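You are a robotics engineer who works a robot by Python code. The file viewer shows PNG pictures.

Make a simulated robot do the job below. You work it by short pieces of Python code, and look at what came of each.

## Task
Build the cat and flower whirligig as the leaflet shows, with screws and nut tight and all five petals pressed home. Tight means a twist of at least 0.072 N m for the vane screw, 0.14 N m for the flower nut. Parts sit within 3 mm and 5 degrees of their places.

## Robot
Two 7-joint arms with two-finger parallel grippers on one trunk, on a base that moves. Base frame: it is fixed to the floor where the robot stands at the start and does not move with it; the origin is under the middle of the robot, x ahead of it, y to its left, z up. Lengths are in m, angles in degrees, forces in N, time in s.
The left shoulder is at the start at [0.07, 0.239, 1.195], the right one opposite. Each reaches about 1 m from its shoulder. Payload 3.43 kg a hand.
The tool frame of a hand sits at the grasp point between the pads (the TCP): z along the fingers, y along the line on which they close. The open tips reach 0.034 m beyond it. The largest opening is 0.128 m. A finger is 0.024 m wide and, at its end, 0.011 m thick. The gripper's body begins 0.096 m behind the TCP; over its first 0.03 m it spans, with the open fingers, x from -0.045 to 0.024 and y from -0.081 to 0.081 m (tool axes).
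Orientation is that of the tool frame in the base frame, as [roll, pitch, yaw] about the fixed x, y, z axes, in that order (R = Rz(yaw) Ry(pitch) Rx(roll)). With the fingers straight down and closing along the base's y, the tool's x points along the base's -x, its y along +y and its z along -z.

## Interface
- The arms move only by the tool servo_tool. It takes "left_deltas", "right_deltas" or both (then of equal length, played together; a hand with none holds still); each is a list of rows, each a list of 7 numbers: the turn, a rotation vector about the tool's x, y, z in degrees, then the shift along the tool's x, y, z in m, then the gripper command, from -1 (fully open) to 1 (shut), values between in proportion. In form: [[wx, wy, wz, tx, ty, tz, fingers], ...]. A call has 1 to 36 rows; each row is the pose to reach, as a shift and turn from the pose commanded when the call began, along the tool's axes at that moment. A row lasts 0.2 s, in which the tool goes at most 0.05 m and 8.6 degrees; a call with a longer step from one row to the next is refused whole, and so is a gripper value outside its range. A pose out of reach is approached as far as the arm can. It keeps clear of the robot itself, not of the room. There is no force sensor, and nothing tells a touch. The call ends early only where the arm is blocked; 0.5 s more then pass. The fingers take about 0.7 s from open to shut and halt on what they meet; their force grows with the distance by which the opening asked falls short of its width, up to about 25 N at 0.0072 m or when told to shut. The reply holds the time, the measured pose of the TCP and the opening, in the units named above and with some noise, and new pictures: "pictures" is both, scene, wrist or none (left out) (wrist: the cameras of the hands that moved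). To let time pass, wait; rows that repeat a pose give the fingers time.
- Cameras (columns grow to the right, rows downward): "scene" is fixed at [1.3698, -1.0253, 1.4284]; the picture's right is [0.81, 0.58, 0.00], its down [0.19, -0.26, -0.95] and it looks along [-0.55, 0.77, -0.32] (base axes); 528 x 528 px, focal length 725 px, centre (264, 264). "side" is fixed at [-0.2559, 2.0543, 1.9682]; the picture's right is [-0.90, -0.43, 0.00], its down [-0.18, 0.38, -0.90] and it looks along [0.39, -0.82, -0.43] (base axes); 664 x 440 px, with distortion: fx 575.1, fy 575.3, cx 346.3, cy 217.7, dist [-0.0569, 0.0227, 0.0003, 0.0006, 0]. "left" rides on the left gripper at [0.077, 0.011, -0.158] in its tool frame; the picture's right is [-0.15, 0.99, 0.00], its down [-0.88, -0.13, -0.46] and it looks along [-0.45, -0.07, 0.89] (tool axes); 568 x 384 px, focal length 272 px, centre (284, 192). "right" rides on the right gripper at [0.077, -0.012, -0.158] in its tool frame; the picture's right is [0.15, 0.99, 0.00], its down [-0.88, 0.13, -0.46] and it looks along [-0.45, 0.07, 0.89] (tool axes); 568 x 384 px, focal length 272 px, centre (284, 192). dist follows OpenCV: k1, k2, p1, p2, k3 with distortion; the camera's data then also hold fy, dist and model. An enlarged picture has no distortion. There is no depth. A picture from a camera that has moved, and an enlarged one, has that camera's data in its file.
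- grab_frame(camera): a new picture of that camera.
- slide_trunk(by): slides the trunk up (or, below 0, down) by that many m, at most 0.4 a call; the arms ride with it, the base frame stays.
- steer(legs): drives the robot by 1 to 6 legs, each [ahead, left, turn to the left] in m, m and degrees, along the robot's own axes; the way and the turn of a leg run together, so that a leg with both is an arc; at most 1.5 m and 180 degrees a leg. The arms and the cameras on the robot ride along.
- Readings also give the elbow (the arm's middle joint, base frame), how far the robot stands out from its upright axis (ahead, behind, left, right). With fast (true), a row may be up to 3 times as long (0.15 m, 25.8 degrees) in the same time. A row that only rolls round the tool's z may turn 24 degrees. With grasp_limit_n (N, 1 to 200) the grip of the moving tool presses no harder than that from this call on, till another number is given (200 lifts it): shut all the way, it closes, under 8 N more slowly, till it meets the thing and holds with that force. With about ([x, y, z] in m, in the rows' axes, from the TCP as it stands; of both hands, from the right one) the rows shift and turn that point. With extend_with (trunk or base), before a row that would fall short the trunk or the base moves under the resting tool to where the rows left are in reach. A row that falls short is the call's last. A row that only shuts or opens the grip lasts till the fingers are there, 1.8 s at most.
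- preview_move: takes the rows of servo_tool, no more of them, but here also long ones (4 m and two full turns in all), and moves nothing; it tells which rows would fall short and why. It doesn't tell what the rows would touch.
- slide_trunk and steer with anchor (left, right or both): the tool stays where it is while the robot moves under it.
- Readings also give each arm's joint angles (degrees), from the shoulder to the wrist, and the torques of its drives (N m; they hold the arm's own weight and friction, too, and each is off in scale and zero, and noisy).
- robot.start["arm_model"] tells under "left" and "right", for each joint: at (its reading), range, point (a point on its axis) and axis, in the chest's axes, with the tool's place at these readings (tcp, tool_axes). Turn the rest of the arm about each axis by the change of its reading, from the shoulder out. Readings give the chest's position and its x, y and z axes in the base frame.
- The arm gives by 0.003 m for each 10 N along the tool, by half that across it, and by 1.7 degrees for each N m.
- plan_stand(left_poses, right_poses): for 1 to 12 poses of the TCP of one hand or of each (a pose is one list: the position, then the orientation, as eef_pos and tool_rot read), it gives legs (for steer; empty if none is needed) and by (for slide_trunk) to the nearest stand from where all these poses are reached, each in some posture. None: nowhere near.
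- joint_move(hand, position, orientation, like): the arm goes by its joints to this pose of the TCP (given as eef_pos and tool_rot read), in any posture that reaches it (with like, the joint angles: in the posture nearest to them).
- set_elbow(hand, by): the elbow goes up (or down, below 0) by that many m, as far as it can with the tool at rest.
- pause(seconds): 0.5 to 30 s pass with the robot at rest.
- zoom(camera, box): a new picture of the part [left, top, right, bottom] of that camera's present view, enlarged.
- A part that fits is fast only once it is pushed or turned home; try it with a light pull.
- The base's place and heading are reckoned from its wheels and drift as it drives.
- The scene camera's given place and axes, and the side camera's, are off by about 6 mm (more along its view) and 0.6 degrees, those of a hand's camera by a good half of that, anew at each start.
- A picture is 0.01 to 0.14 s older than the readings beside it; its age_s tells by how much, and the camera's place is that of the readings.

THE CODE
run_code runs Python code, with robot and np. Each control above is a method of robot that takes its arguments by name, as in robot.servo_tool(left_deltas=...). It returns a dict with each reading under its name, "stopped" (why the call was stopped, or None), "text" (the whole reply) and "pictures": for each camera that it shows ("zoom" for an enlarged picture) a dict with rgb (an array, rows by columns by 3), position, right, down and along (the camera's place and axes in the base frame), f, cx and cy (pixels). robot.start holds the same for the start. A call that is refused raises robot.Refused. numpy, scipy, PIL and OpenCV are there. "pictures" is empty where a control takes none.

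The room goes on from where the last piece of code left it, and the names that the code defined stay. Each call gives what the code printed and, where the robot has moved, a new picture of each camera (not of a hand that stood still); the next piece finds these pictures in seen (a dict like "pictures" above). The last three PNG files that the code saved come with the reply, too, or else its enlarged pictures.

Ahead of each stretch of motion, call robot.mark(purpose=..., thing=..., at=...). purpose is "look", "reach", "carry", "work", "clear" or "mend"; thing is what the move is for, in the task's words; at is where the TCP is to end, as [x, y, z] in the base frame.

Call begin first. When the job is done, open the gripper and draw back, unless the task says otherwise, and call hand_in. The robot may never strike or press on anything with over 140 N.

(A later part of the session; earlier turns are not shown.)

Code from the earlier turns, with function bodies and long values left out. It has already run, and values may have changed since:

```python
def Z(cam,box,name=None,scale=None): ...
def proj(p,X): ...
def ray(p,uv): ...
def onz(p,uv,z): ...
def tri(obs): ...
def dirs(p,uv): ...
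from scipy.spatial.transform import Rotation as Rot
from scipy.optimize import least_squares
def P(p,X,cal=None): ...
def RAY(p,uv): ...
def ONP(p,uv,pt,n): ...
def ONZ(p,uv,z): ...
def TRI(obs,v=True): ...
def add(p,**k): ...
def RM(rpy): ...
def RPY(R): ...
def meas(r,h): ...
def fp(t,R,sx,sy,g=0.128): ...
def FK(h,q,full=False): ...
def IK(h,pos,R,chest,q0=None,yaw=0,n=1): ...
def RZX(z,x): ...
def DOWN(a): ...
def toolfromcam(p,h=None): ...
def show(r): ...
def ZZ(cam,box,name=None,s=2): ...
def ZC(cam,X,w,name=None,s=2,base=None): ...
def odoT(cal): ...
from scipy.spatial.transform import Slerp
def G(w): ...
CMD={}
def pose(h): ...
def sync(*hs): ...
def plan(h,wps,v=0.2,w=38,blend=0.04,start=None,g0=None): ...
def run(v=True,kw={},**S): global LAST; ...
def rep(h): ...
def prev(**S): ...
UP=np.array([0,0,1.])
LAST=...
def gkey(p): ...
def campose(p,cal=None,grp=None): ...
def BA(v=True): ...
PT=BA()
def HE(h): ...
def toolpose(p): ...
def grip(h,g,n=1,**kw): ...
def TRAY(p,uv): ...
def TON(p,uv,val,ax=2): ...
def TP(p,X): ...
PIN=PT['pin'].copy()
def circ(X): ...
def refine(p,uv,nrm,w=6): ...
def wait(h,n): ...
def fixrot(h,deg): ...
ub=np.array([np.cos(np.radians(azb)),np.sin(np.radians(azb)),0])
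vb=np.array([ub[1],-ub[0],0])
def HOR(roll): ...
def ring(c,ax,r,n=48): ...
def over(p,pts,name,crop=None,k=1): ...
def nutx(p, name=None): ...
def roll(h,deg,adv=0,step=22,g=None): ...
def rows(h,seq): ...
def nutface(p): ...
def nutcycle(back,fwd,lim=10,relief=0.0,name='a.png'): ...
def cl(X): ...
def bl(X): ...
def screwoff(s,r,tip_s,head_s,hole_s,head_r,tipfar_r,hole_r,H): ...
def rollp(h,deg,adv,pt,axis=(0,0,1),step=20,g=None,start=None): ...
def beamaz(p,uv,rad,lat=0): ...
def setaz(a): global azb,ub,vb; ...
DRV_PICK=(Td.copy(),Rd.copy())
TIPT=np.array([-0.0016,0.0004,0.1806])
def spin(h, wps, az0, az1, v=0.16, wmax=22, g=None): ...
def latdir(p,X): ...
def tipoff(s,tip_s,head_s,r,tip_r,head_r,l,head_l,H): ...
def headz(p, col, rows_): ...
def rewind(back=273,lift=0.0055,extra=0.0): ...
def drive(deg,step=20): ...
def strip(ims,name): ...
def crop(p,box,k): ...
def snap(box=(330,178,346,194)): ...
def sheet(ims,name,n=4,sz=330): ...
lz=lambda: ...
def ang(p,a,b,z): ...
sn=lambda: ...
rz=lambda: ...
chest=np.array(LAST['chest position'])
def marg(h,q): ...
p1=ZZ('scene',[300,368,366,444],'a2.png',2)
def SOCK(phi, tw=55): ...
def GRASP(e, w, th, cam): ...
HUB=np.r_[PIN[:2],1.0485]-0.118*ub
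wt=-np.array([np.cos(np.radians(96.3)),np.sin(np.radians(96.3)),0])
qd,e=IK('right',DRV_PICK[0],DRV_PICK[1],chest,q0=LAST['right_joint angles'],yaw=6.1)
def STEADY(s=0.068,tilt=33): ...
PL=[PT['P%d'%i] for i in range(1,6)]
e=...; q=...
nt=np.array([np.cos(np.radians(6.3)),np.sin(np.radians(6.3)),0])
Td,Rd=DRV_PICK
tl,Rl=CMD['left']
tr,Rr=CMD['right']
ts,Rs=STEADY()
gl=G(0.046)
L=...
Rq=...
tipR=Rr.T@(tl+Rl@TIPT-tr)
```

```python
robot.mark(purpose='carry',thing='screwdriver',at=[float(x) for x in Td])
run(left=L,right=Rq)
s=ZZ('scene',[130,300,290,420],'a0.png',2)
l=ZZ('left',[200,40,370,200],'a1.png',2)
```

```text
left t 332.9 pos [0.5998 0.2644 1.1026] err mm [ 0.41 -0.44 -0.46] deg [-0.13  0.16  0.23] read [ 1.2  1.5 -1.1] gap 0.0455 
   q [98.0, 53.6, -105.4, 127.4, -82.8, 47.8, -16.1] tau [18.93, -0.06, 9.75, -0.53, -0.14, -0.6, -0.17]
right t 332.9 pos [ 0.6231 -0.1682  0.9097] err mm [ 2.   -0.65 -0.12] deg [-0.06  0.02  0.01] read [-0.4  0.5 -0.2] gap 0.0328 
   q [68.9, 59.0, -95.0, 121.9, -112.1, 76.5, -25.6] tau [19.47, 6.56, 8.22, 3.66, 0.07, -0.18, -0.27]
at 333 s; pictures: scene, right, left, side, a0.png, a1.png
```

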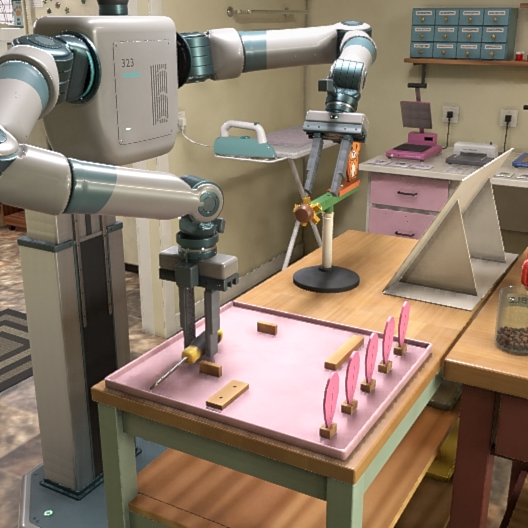

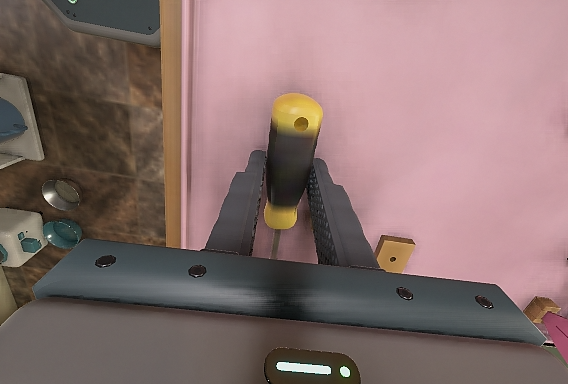

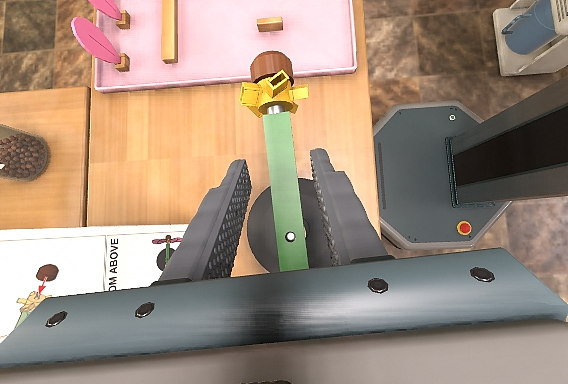

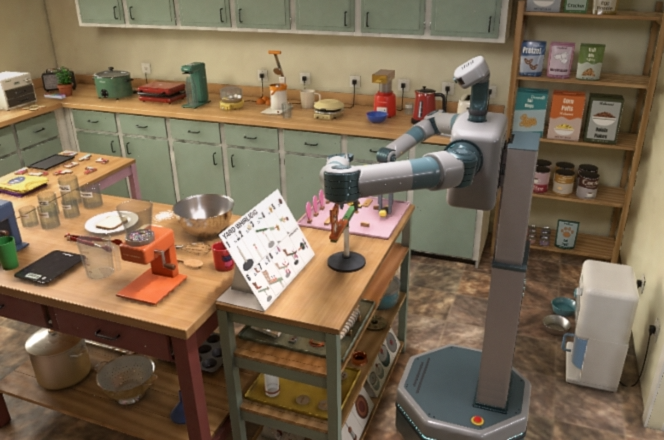

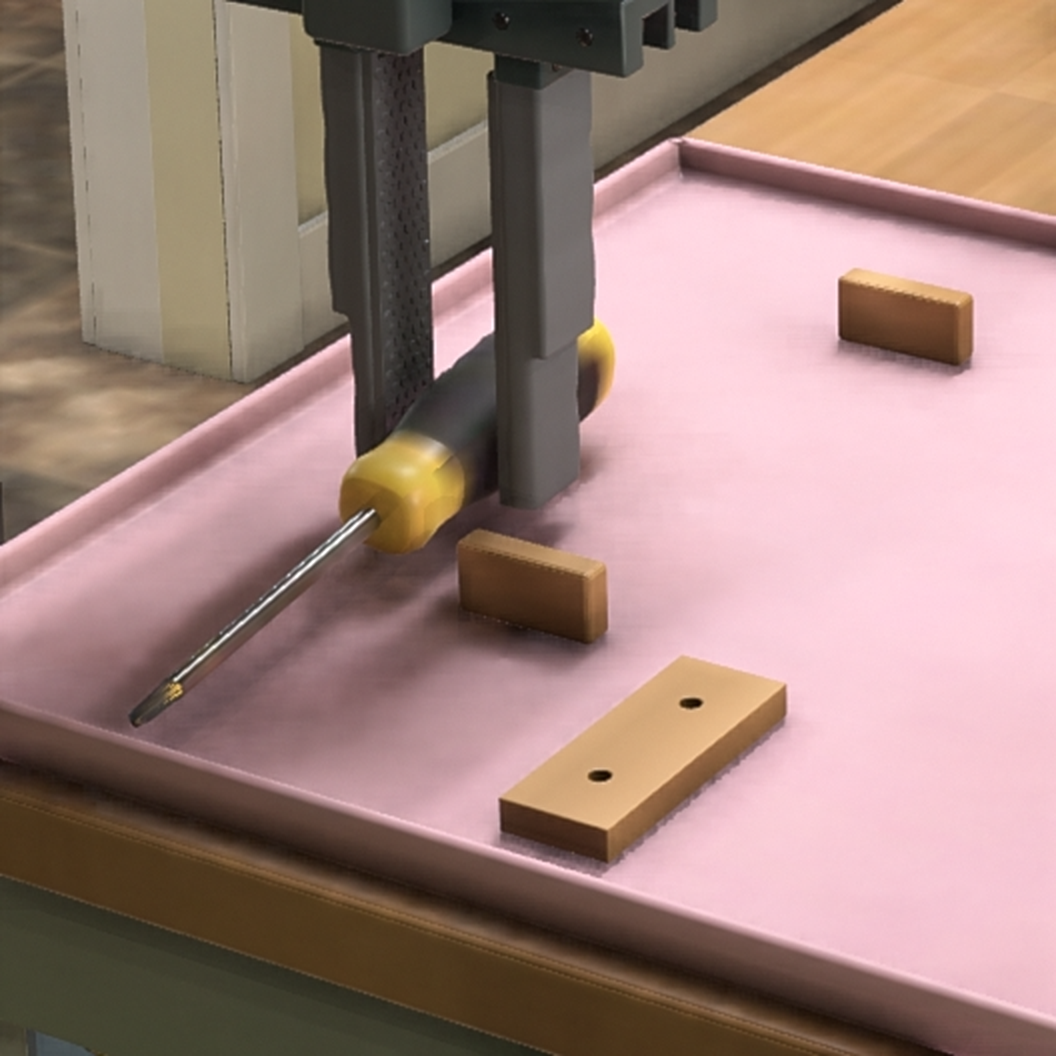

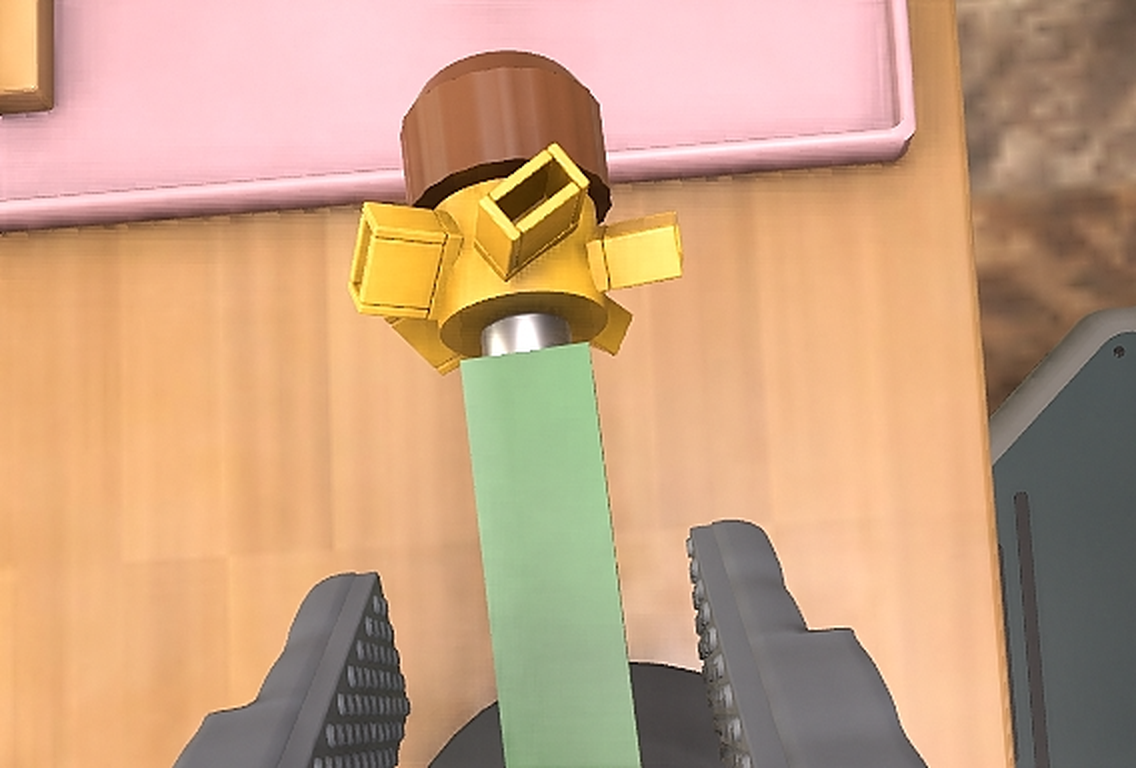

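```python
t,R=CMD['right'];print('tip',ONP(s,(135,722),t+[0.002,0,0],R[:,1]))
l2=ZZ('left',[260,215,320,255],'a1.png',2)
t,R=CMD['left']
def LW(p,uv,z):  # left-camera ray in the commanded frame, cut at height z
    t,R=CMD[p['cam']];o,d=TRAY(p,uv);o=t+R@o;d=R@d;return o+d*(z-o[2])/d[2]
def BF(X): d=X-PIN;return np.round([-d@ub*1000,d@vb*1000,X[2]*1000],1)
for uv in[(461,361),(590,343),(502,767),(639,767)]: print(uv,BF(LW(l,uv,1.059)))
```

```text
tip [ 0.6427 -0.3121  0.875 ]
(461, 361) [ 100.6    9.8 1059. ]
(590, 343) [ 100.3  -12.3 1059. ]
(502, 767) [  31.1   10.9 1059. ]
(639, 767) [  28.2  -11.3 1059. ]
at 333 s; pictures: a1.png
```

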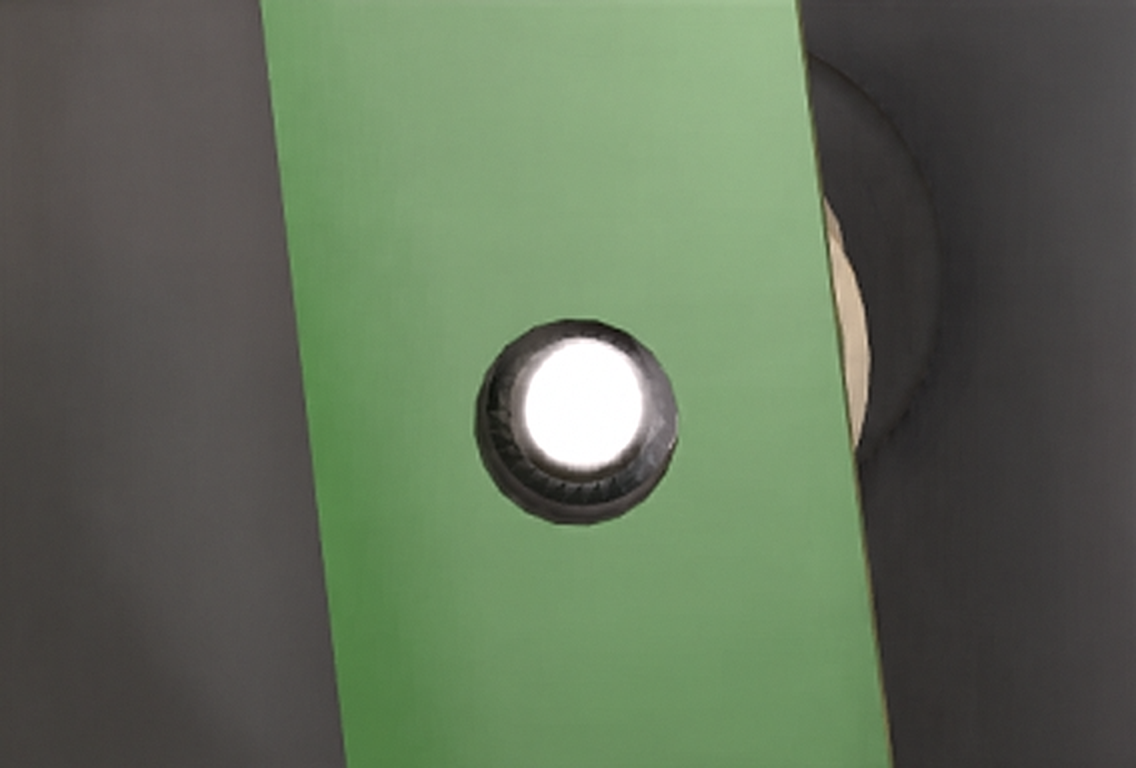

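```python
Td,Rd=DRV_PICK;ts,Rs=STEADY()
robot.mark(purpose='carry',thing='screwdriver',at=[float(x) for x in Td])
go=G(0.048)
L=plan('left',[(ts,Rs,None,0.07)])+[(ts,Rs,G(0.03)),(ts,Rs,G(0.02))]
Rq=[(Td+[0,0,0.004],Rd,1),(Td+[0,0,0.0012],Rd,1),(Td+[0,0,0.001],Rd,1)]+[(Td+[0,0,0.001],Rd,go)]*4
run(left=L,right=Rq)
def PICK(i,th,z=0.938):
    R=GRASP(UP,wt,th,-1);return np.r_[PL[i][:2],z]-0.02*R[:,2],R
tp,Rp=PICK(0,20);gp=G(0.03)
robot.mark(purpose='reach',thing='petal 1',at=[float(x) for x in tp])
Rq=plan('right',[(Td+[0,0,0.045],Rd,go,0.12),([0.78,-0.23,1.02],Rot.from_matrix([Rd,Rp]).mean().as_matrix(),gp),(tp-Rp[:,2]*0.075,Rp,gp),(tp-Rp[:,2]*0.055,Rp,gp,0.1)])
L=[(ts,Rs,1)]
run(left=L,right=Rq)
r=ZZ('right',[220,60,350,200],'a0.png',2)
s=ZZ('scene',[280,320,400,450],'a1.png',2)
l=ZZ('left',[215,15,335,110],'a2.png',2)
```

```text
left t 335.0 pos [0.6037 0.2382 1.0624] err mm [-0.71  0.13  1.37] deg [-0.22  0.33  0.17] read [ 2.2  0.8 -2.5] gap 0.0218 
   q [93.6, 49.0, -107.6, 125.9, -90.4, 43.9, -11.4] tau [19.76, 1.88, 9.88, -0.52, -0.35, -0.61, -0.23]
right t 335.0 pos [ 0.6231 -0.1695  0.9034] err mm [ 2.02 -2.    0.58] deg [-0.01  0.08  0.01] read [-1.8 -0.6  0.8] gap 0.0475 
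   q [68.7, 58.7, -96.2, 121.1, -112.9, 75.3, -25.6] tau [19.31, 6.39, 6.98, 4.15, 0.14, -0.08, -0.21]
left t 339.1 pos [0.6031 0.2393 1.0619] err mm [-1.33  1.22  0.86] deg [-0.02  0.07  0.12] read [ 2.7 -0.4 -2.1] gap 0.0212 
   q [93.8, 49.1, -107.5, 126.3, -90.7, 44.0, -11.0] tau [20.92, 1.29, 10.21, -0.7, -0.71, -0.58, -0.31]
right t 339.1 pos [ 0.9352 -0.2726  1.0112] err mm [1.64 0.59 2.74] deg [-0.05 -0.05 -0.09] read [-0.5 -0.2 -1.5] gap 0.0297 
   q [79.6, 36.9, -81.2, 33.9, -76.7, 85.8, -95.2] tau [32.44, 4.58, 4.91, 2.36, 0.45, 0.03, -0.18]
at 339 s; pictures: scene, right, left, side, a0.png, a1.png, a2.png
```

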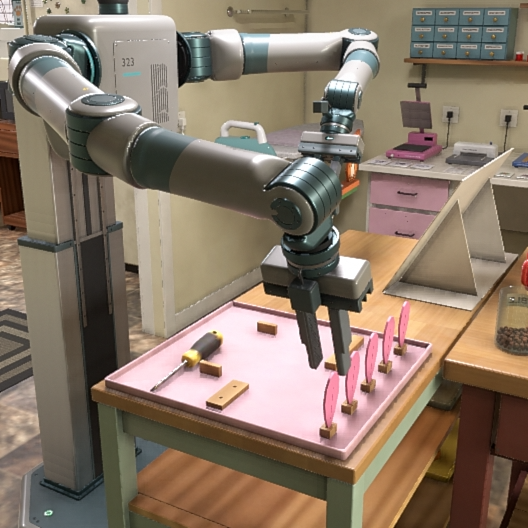

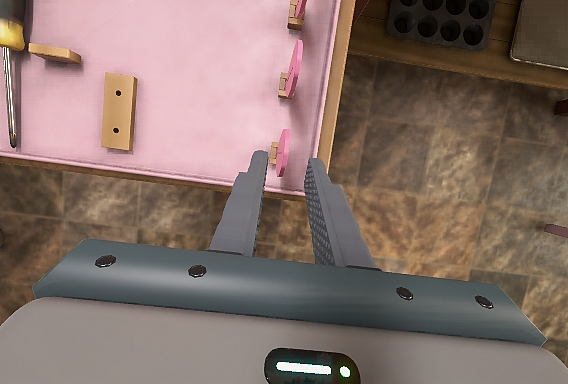

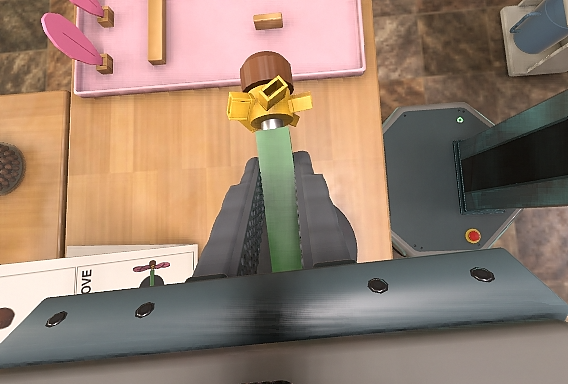

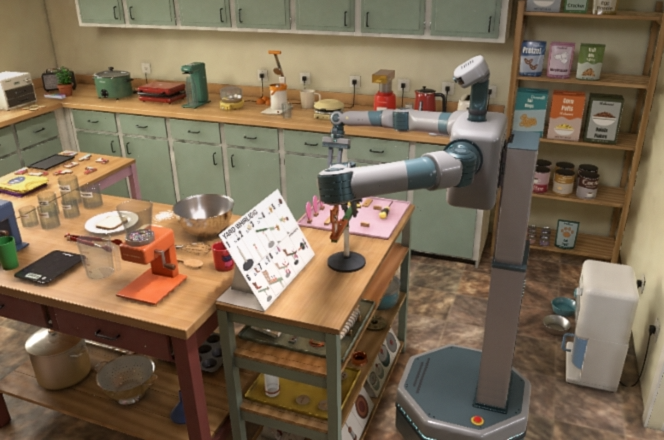

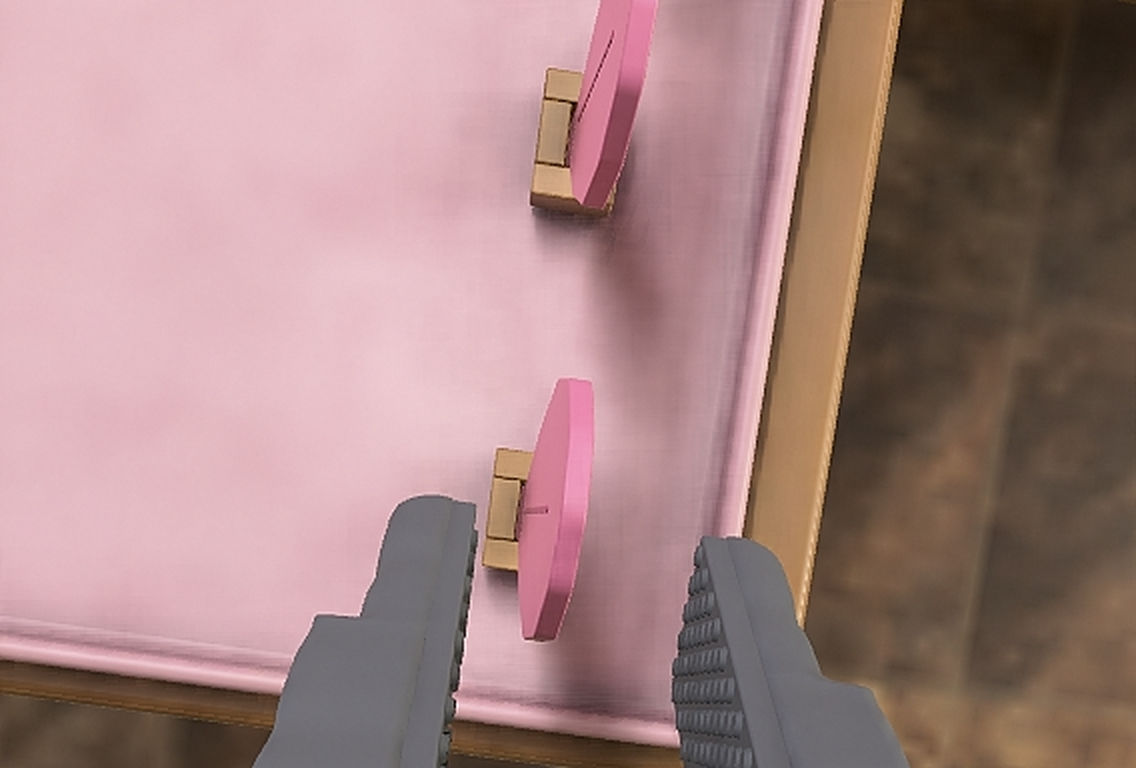

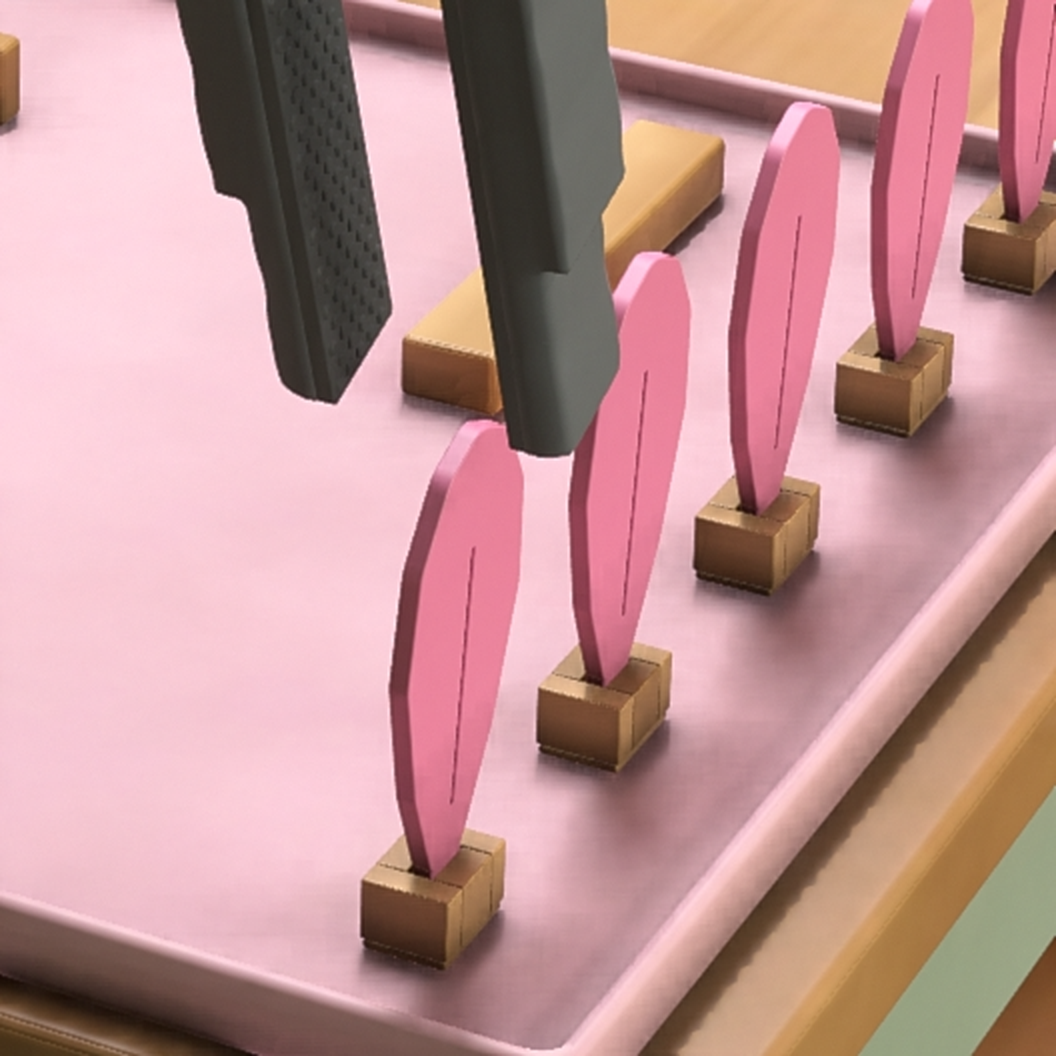

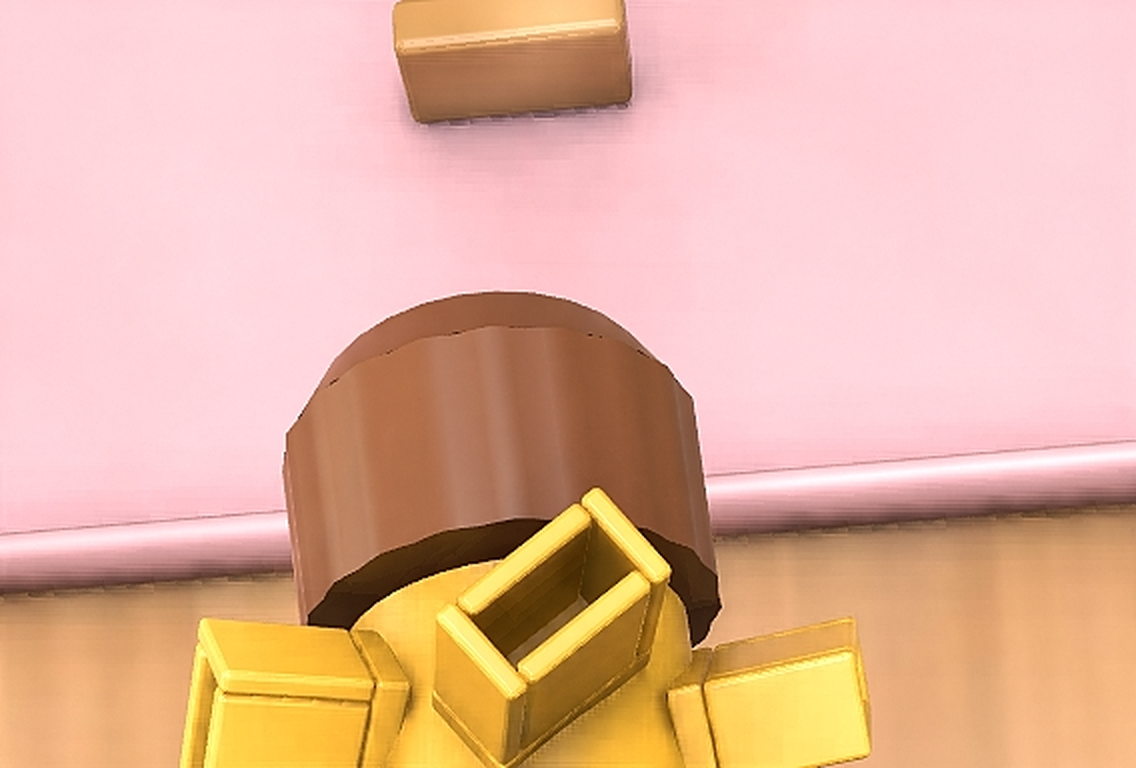

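```python
def TF(X,i): d=X-PL[i];return np.round([d@nt*1000,d@(-wt)*1000,X[2]*1000],1)
dz=-0.002
for uv,z in[((574,379),0.930),((539,640),0.930),((574,512),0.9655),((497,448),0.884),((483,566),0.884),((521,480),0.884),((516,539),0.884),((546,510),0.945)]: print(uv,TF(LW(r,uv,z+dz),0))
for uv,z in[((546,69),0.884),((531,192),0.884),((591,207),0.930)]: print(uv,TF(LW(r,uv,z+dz),1))
TRI([(r,(497,448)),(s,(418,829))]);TRI([(r,(483,566)),(s,(361,880))]);TRI([(r,(539,640)),(s,(399,692))]);TRI([(r,(531,192)),(s,(538,690))])
```

```text
(574, 379) [ -2.4  21.2 928. ]
(539, 640) [ -2.4 -23.5 928. ]
(574, 512) [ -1.5  -1.7 963.5]
(497, 448) [-13.7  10.6 882. ]
(483, 566) [-13.4 -13.1 882. ]
(521, 480) [ -8.1   5.  882. ]
(516, 539) [ -7.5  -6.9 882. ]
(546, 510) [ -4.8  -1.6 943. ]
(546, 69) [-13.4   8.8 882. ]
(531, 192) [-13.2 -14.5 882. ]
(591, 207) [ -3.1 -25.6 928. ]
[ 0.9169 -0.2383  0.8782] [array([-4.4,  1.3]), array([5.4, 0.1])]
[ 0.9198 -0.2622  0.8809] [array([-4.3,  1.3]), array([5.3, 0.3])]
[ 0.9319 -0.2716  0.9258] [array([-6.6,  2. ]), array([7.3, 0.2])]
[ 0.9118 -0.1879  0.8807] [array([-3.6,  1.2]), array([ 4.1, -0.2])]
at 339 s; pictures: none, as the robot has not moved
```

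```python
LHB=[218,62,328,136]
l=ZZ('left',LHB,'a2.png',2)
```

```text
at 339 s; pictures: a2.png
```

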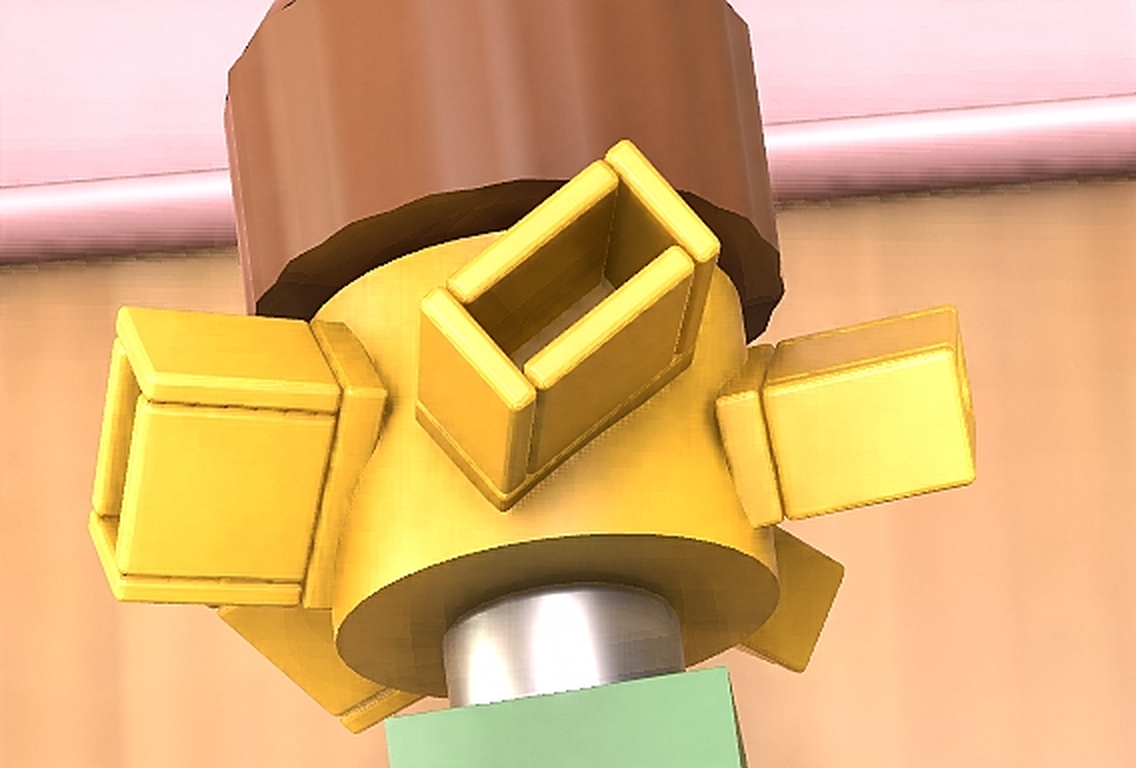

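```python
def PC(p,X):  # project base-frame points through the commanded pose of that camera's hand
    t,R=p.get('cmd') or CMD[p['cam']];return TP(p,(np.array(X)-t)@R)
def corners(C,phi,rm=0.0286,a=0.0077,b=0.0045,tw=55):
    out=[]
    for k in range(5):
        e,w,n=SOCK(phi+72*k,tw)
        out+=[C+rm*e+i*a*w+j*b*n for i in(1,-1) for j in(1,-1)]
    return np.array(out)
obs=np.array([(626,135),(724,250),(516,415),(416,299),(120,304),(142,388),(86,519),(113,602),(956,304),(977,484),(357,736),(806,675),(846,568)],float)
def CC(x): return np.r_[PIN[:2],x[2]]-x[0]*ub+x[1]*vb
x0=np.array([0.118,0,1.0485,-9,0.0077,0.0045,55])
for it in range(3):
    pr=PC(l,corners(CC(x0),x0[3],0.0286,x0[4],x0[5],x0[6]))
    if it==0: pr=pr+(obs[:4].mean(0)-pr[:4].mean(0))
    idx=[np.argmin(np.linalg.norm(pr-o,axis=1)) for o in obs]
    f=least_squares(lambda x:(PC(l,corners(CC(x),x[3],0.0286,x[4],x[5],x[6]))[idx]-obs).ravel(),x0,x_scale=[1e-3,1e-3,1e-3,1,1e-3,1e-3,1],loss='soft_l1',f_scale=3);x0=f.x
print(np.round(x0,5),idx,np.round(f.fun.reshape(-1,2),1).tolist())
for uv in[(386,719),(727,667)]: print(BF(LW(l,uv,1.059)))
over(l,[PC(l,corners(CC(x0),x0[3],0.0286,x0[4],x0[5],x0[6]))],'a2.png')
```

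```text
[  0.1181   0.0003   1.0501 -10.6334   0.0077   0.0043  57.2504] [np.int64(0), np.int64(1), np.int64(3), np.int64(2), np.int64(4), np.int64(5), np.int64(6), np.int64(7), np.int64(16), np.int64(19), np.int64(11), np.int64(15), np.int64(14)] [[-0.9, 0.2], [-1.9, 1.1], [-2.2, -9.6], [-0.4, -11.5], [-1.1, 0.3], [7.0, -5.5], [1.2, 1.4], [1.6, -2.0], [1.2, 4.1], [-1.1, 1.6], [-1.7, 3.9], [0.1, 5.7], [3.6, 0.3]]
[ 100.4   11.1 1059. ]
[ 100.5  -10.6 1059. ]
at 339 s; pictures: a2.png
```

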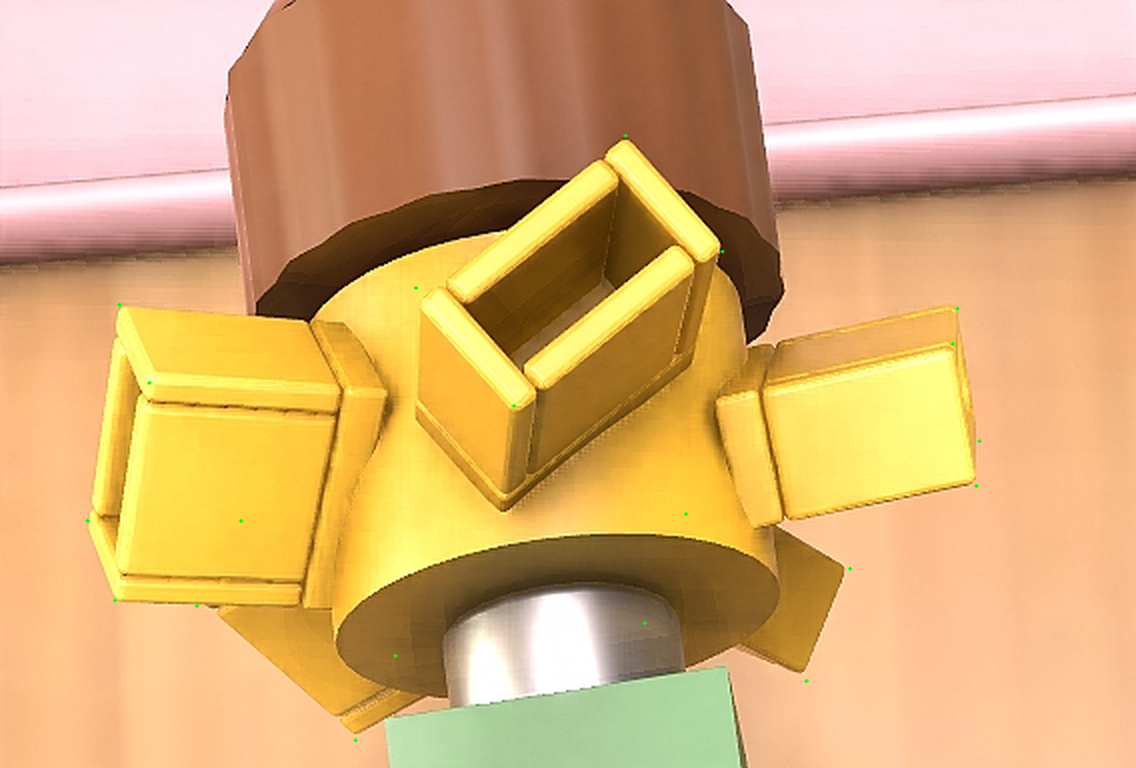

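```python
HC=CC(x0);PHI=x0[3];TW=55.5;print(HC)
chest=np.array(LAST['chest position']);print(chest)
def boxpts(t,R,b,n=7):
    g=np.array(np.meshgrid(*[np.linspace(lo,hi,n) for lo,hi in b])).reshape(3,-1).T;return t+g@R.T
def handpts(h,t,R):
    cy=0.011 if h=='left' else -0.012
    return np.vstack([boxpts(t,R,[(-0.045,0.026),(-0.083,0.083),(-0.16,-0.096)],11),boxpts(t,R,[(0.03,0.098),(cy-0.02,cy+0.02),(-0.185,-0.145)]),boxpts(t,R,[(-0.04,0.04),(-0.04,0.04),(-0.29,-0.16)]),boxpts(t,R,[(-0.012,0.012),(-0.03,0.03),(-0.096,0.034)])])
from scipy.spatial import cKDTree
LT=cKDTree(handpts('left',*CMD['left']))
for phi,ths in((PHI,(10,15,20)),(0,(15,20,25)),(36,(20,25,30,35)),(72,(30,36,42))):
  for th in ths:
    e_,w_,n_=SOCK(phi,TW);R=GRASP(e_,w_,th,-1);t=HC+0.083*e_-0.02*R[:,2]
    q,e=IK('right',t,R,chest,q0=qd,yaw=6.1);print(round(phi),th,np.round(q),round(e,1),'clear mm',round(LT.query(handpts('right',t,R))[0].min()*1000))
```

```text
[0.6153 0.1808 1.0501]
[0.1341 0.0858 1.331 ]
-11 10 [ 105.   14.  -98.  126. -101.   78.   75.] 0.0 clear mm 32
-11 15 [ 104.   15.  -99.  130. -107.   78.   78.] 0.0 clear mm 42
-11 20 [ 103.   16.  -99.  133. -114.   78.   82.] 0.0 clear mm 42
0 15 [103.  17. -96. 120. -94.  75.  66.] 0.0 clear mm 15
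0 20 [ 102.   18.  -96.  124. -100.   74.   70.] 0.0 clear mm 25
0 25 [ 101.   20.  -96.  128. -107.   73.   74.] 0.0 clear mm 34
36 20 [ 98.  13. -99.  85. -59.  81.  33.] 0.0 clear mm 36
36 25 [ 97.  16. -97.  91. -64.  77.  37.] 0.0 clear mm 34
36 30 [ 96.  18. -95.  96. -69.  74.  41.] 0.0 clear mm 33
36 35 [ 95.  21. -93. 100. -75.  71.  45.] 0.0 clear mm 33
72 30 [  88.    2. -104.   47.  -39.  102.   17.] 0.0 clear mm 42
72 36 [  88.    7. -101.   57.  -42.   94.   21.] 0.0 clear mm 41
72 42 [ 88.  11. -98.  66. -47.  87.  26.] 0.0 clear mm 40
at 339 s; pictures: none, as the robot has not moved
```

```python
def PICK(i,th,off=(0,0),z=0.938):
    R=GRASP(UP,wt,th,-1);return np.r_[PL[i][:2],z]+off[0]*nt-off[1]*wt-0.02*R[:,2],R
TH=15;tp,Rp=PICK(0,TH,(-0.0028,-0.0013))
robot.mark(purpose='reach',thing='petal 1',at=[float(x) for x in tp])
run(right=plan('right',[(tp-Rp[:,2]*0.02,Rp,G(0.022),0.1),(tp,Rp,G(0.016),0.07)])+[(tp,Rp,1)]*3)
r=ZZ('right',[235,100,335,220],'a0.png',2)
s=ZZ('scene',[290,350,380,450],'a1.png',2)
```

```text
right t 342.1 pos [ 0.9303 -0.2551  0.9595] err mm [ 1.65 -0.67  2.2 ] deg [-0.11  0.35  0.04] read [-1.6  0.5 -1.7] gap 0.0029 
   q [76.3, 36.6, -83.5, 39.6, -80.5, 80.1, -89.8] tau [34.04, 4.43, 6.47, 1.6, 0.12, -0.53, -0.25]
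at 342 s; pictures: scene, right, side, a0.png, a1.png
```

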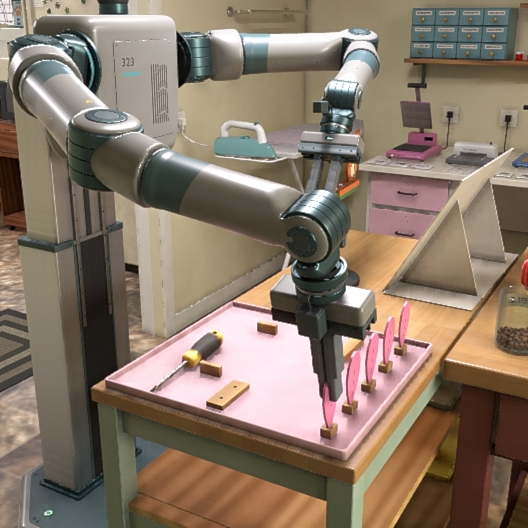

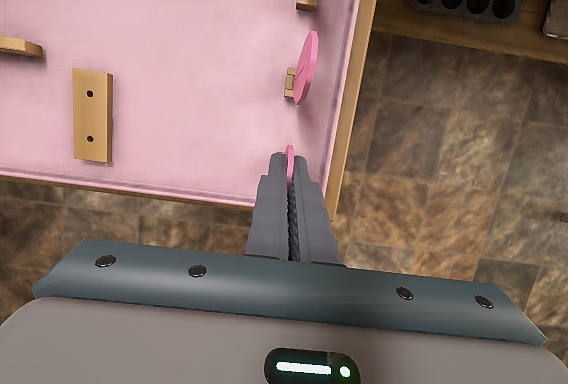

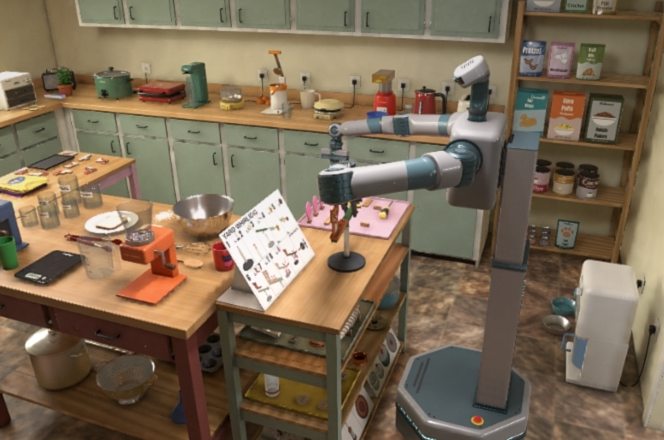

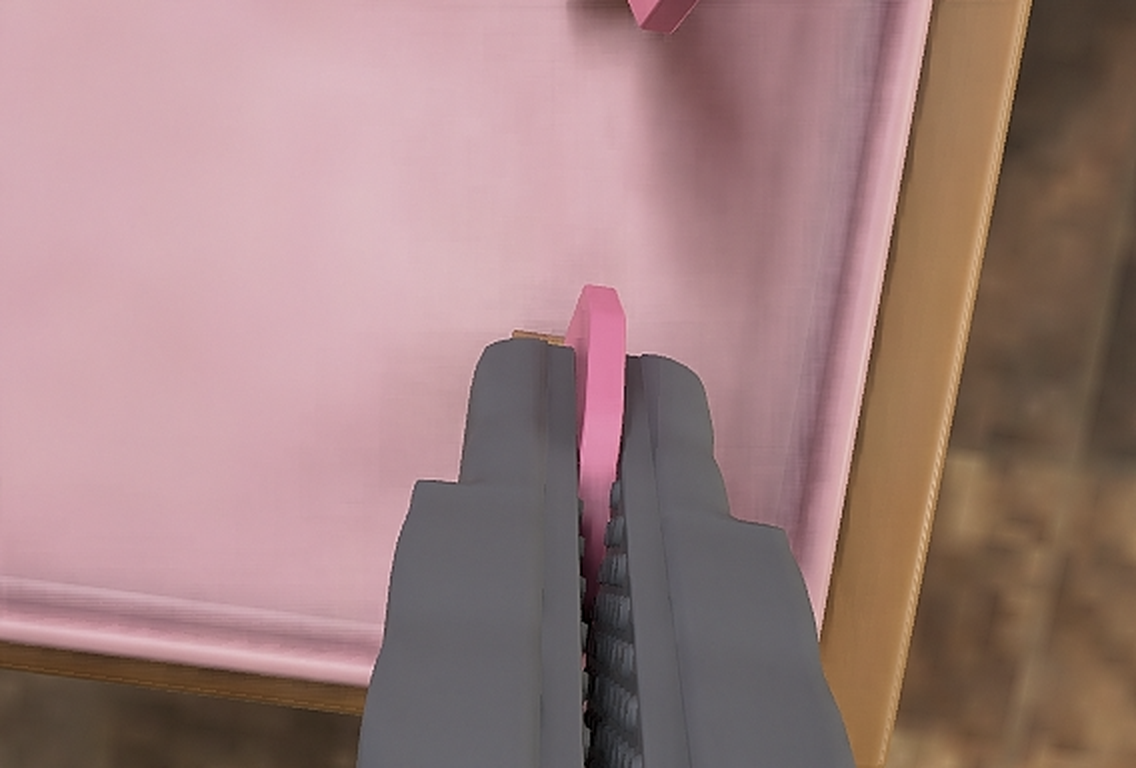

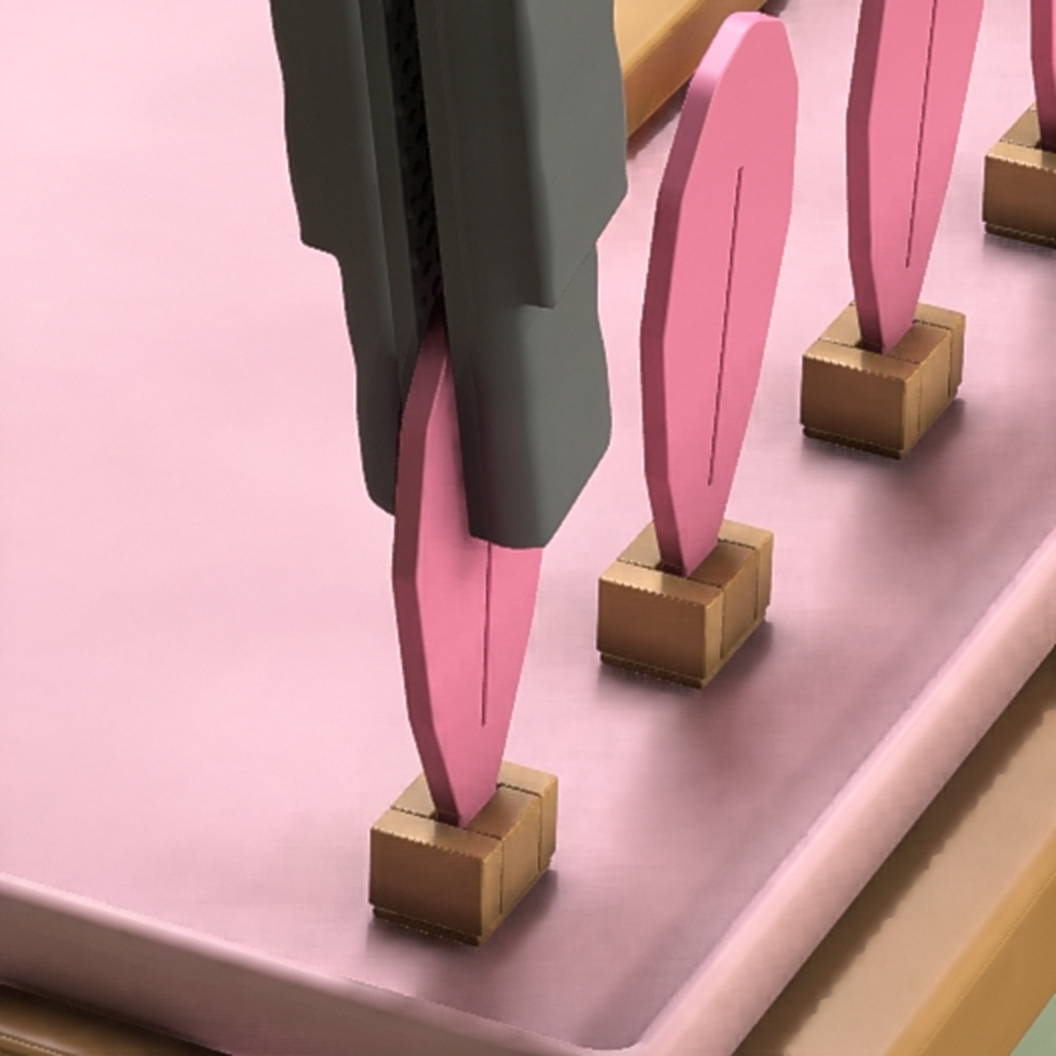

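```python
def SEAT(phi,th,r):
    e_,w_,n_=SOCK(phi,TW);R=GRASP(e_,w_,th,-1);return HC+r*e_-0.02*R[:,2],R
def carry(phi,th,rh=0.112):
    t,R=CMD['right'];th_,Rh=SEAT(phi,th,rh);e_=SOCK(phi,TW)[0]
    mid=np.r_[(t[:2]*0.4+th_[:2]*0.6)+[0.0,-0.04],max(th_[2],1.15)]
    sl=Slerp([0,1],Rot.from_matrix([R,Rh]))
    return plan('right',[(t+[0,0,0.022],R,1,0.07),(t+[-0.03,0.0,0.09],sl(0.1).as_matrix(),1,0.18),(mid,sl(0.75).as_matrix(),1,0.25),(th_+0.02*e_-0.02*ub,Rh,1,0.2),(th_,Rh,1,0.07)])
Rq=carry(PHI,TH);prev(right=Rq)
robot.mark(purpose='carry',thing='petal 1',at=[float(x) for x in SEAT(PHI,TH,0.085)[0]])
run(right=Rq)
M=HC+0.035*SOCK(PHI,TW)[0]
l=ZZ('left',[215,20,355,115],'a0.png',2)
s=ZC('scene',M,44,'a1.png',2)
r=ZZ('right',[235,100,335,220],'a2.png',2)
```

```text
every row is in reach
right t 347.1 pos [0.5873 0.171  1.1776] err mm [-0.64 -1.77 -0.79] deg [ 0.09 -0.19  0.27] read [-1.2  1.   0.5] gap 0.0029 
   q [98.4, 15.7, -86.2, 131.0, -104.9, 89.3, 75.7] tau [24.39, 2.01, 8.03, 0.83, -0.51, -0.1, -0.13]
at 347 s; pictures: scene, right, side, a0.png, a1.png, a2.png
```

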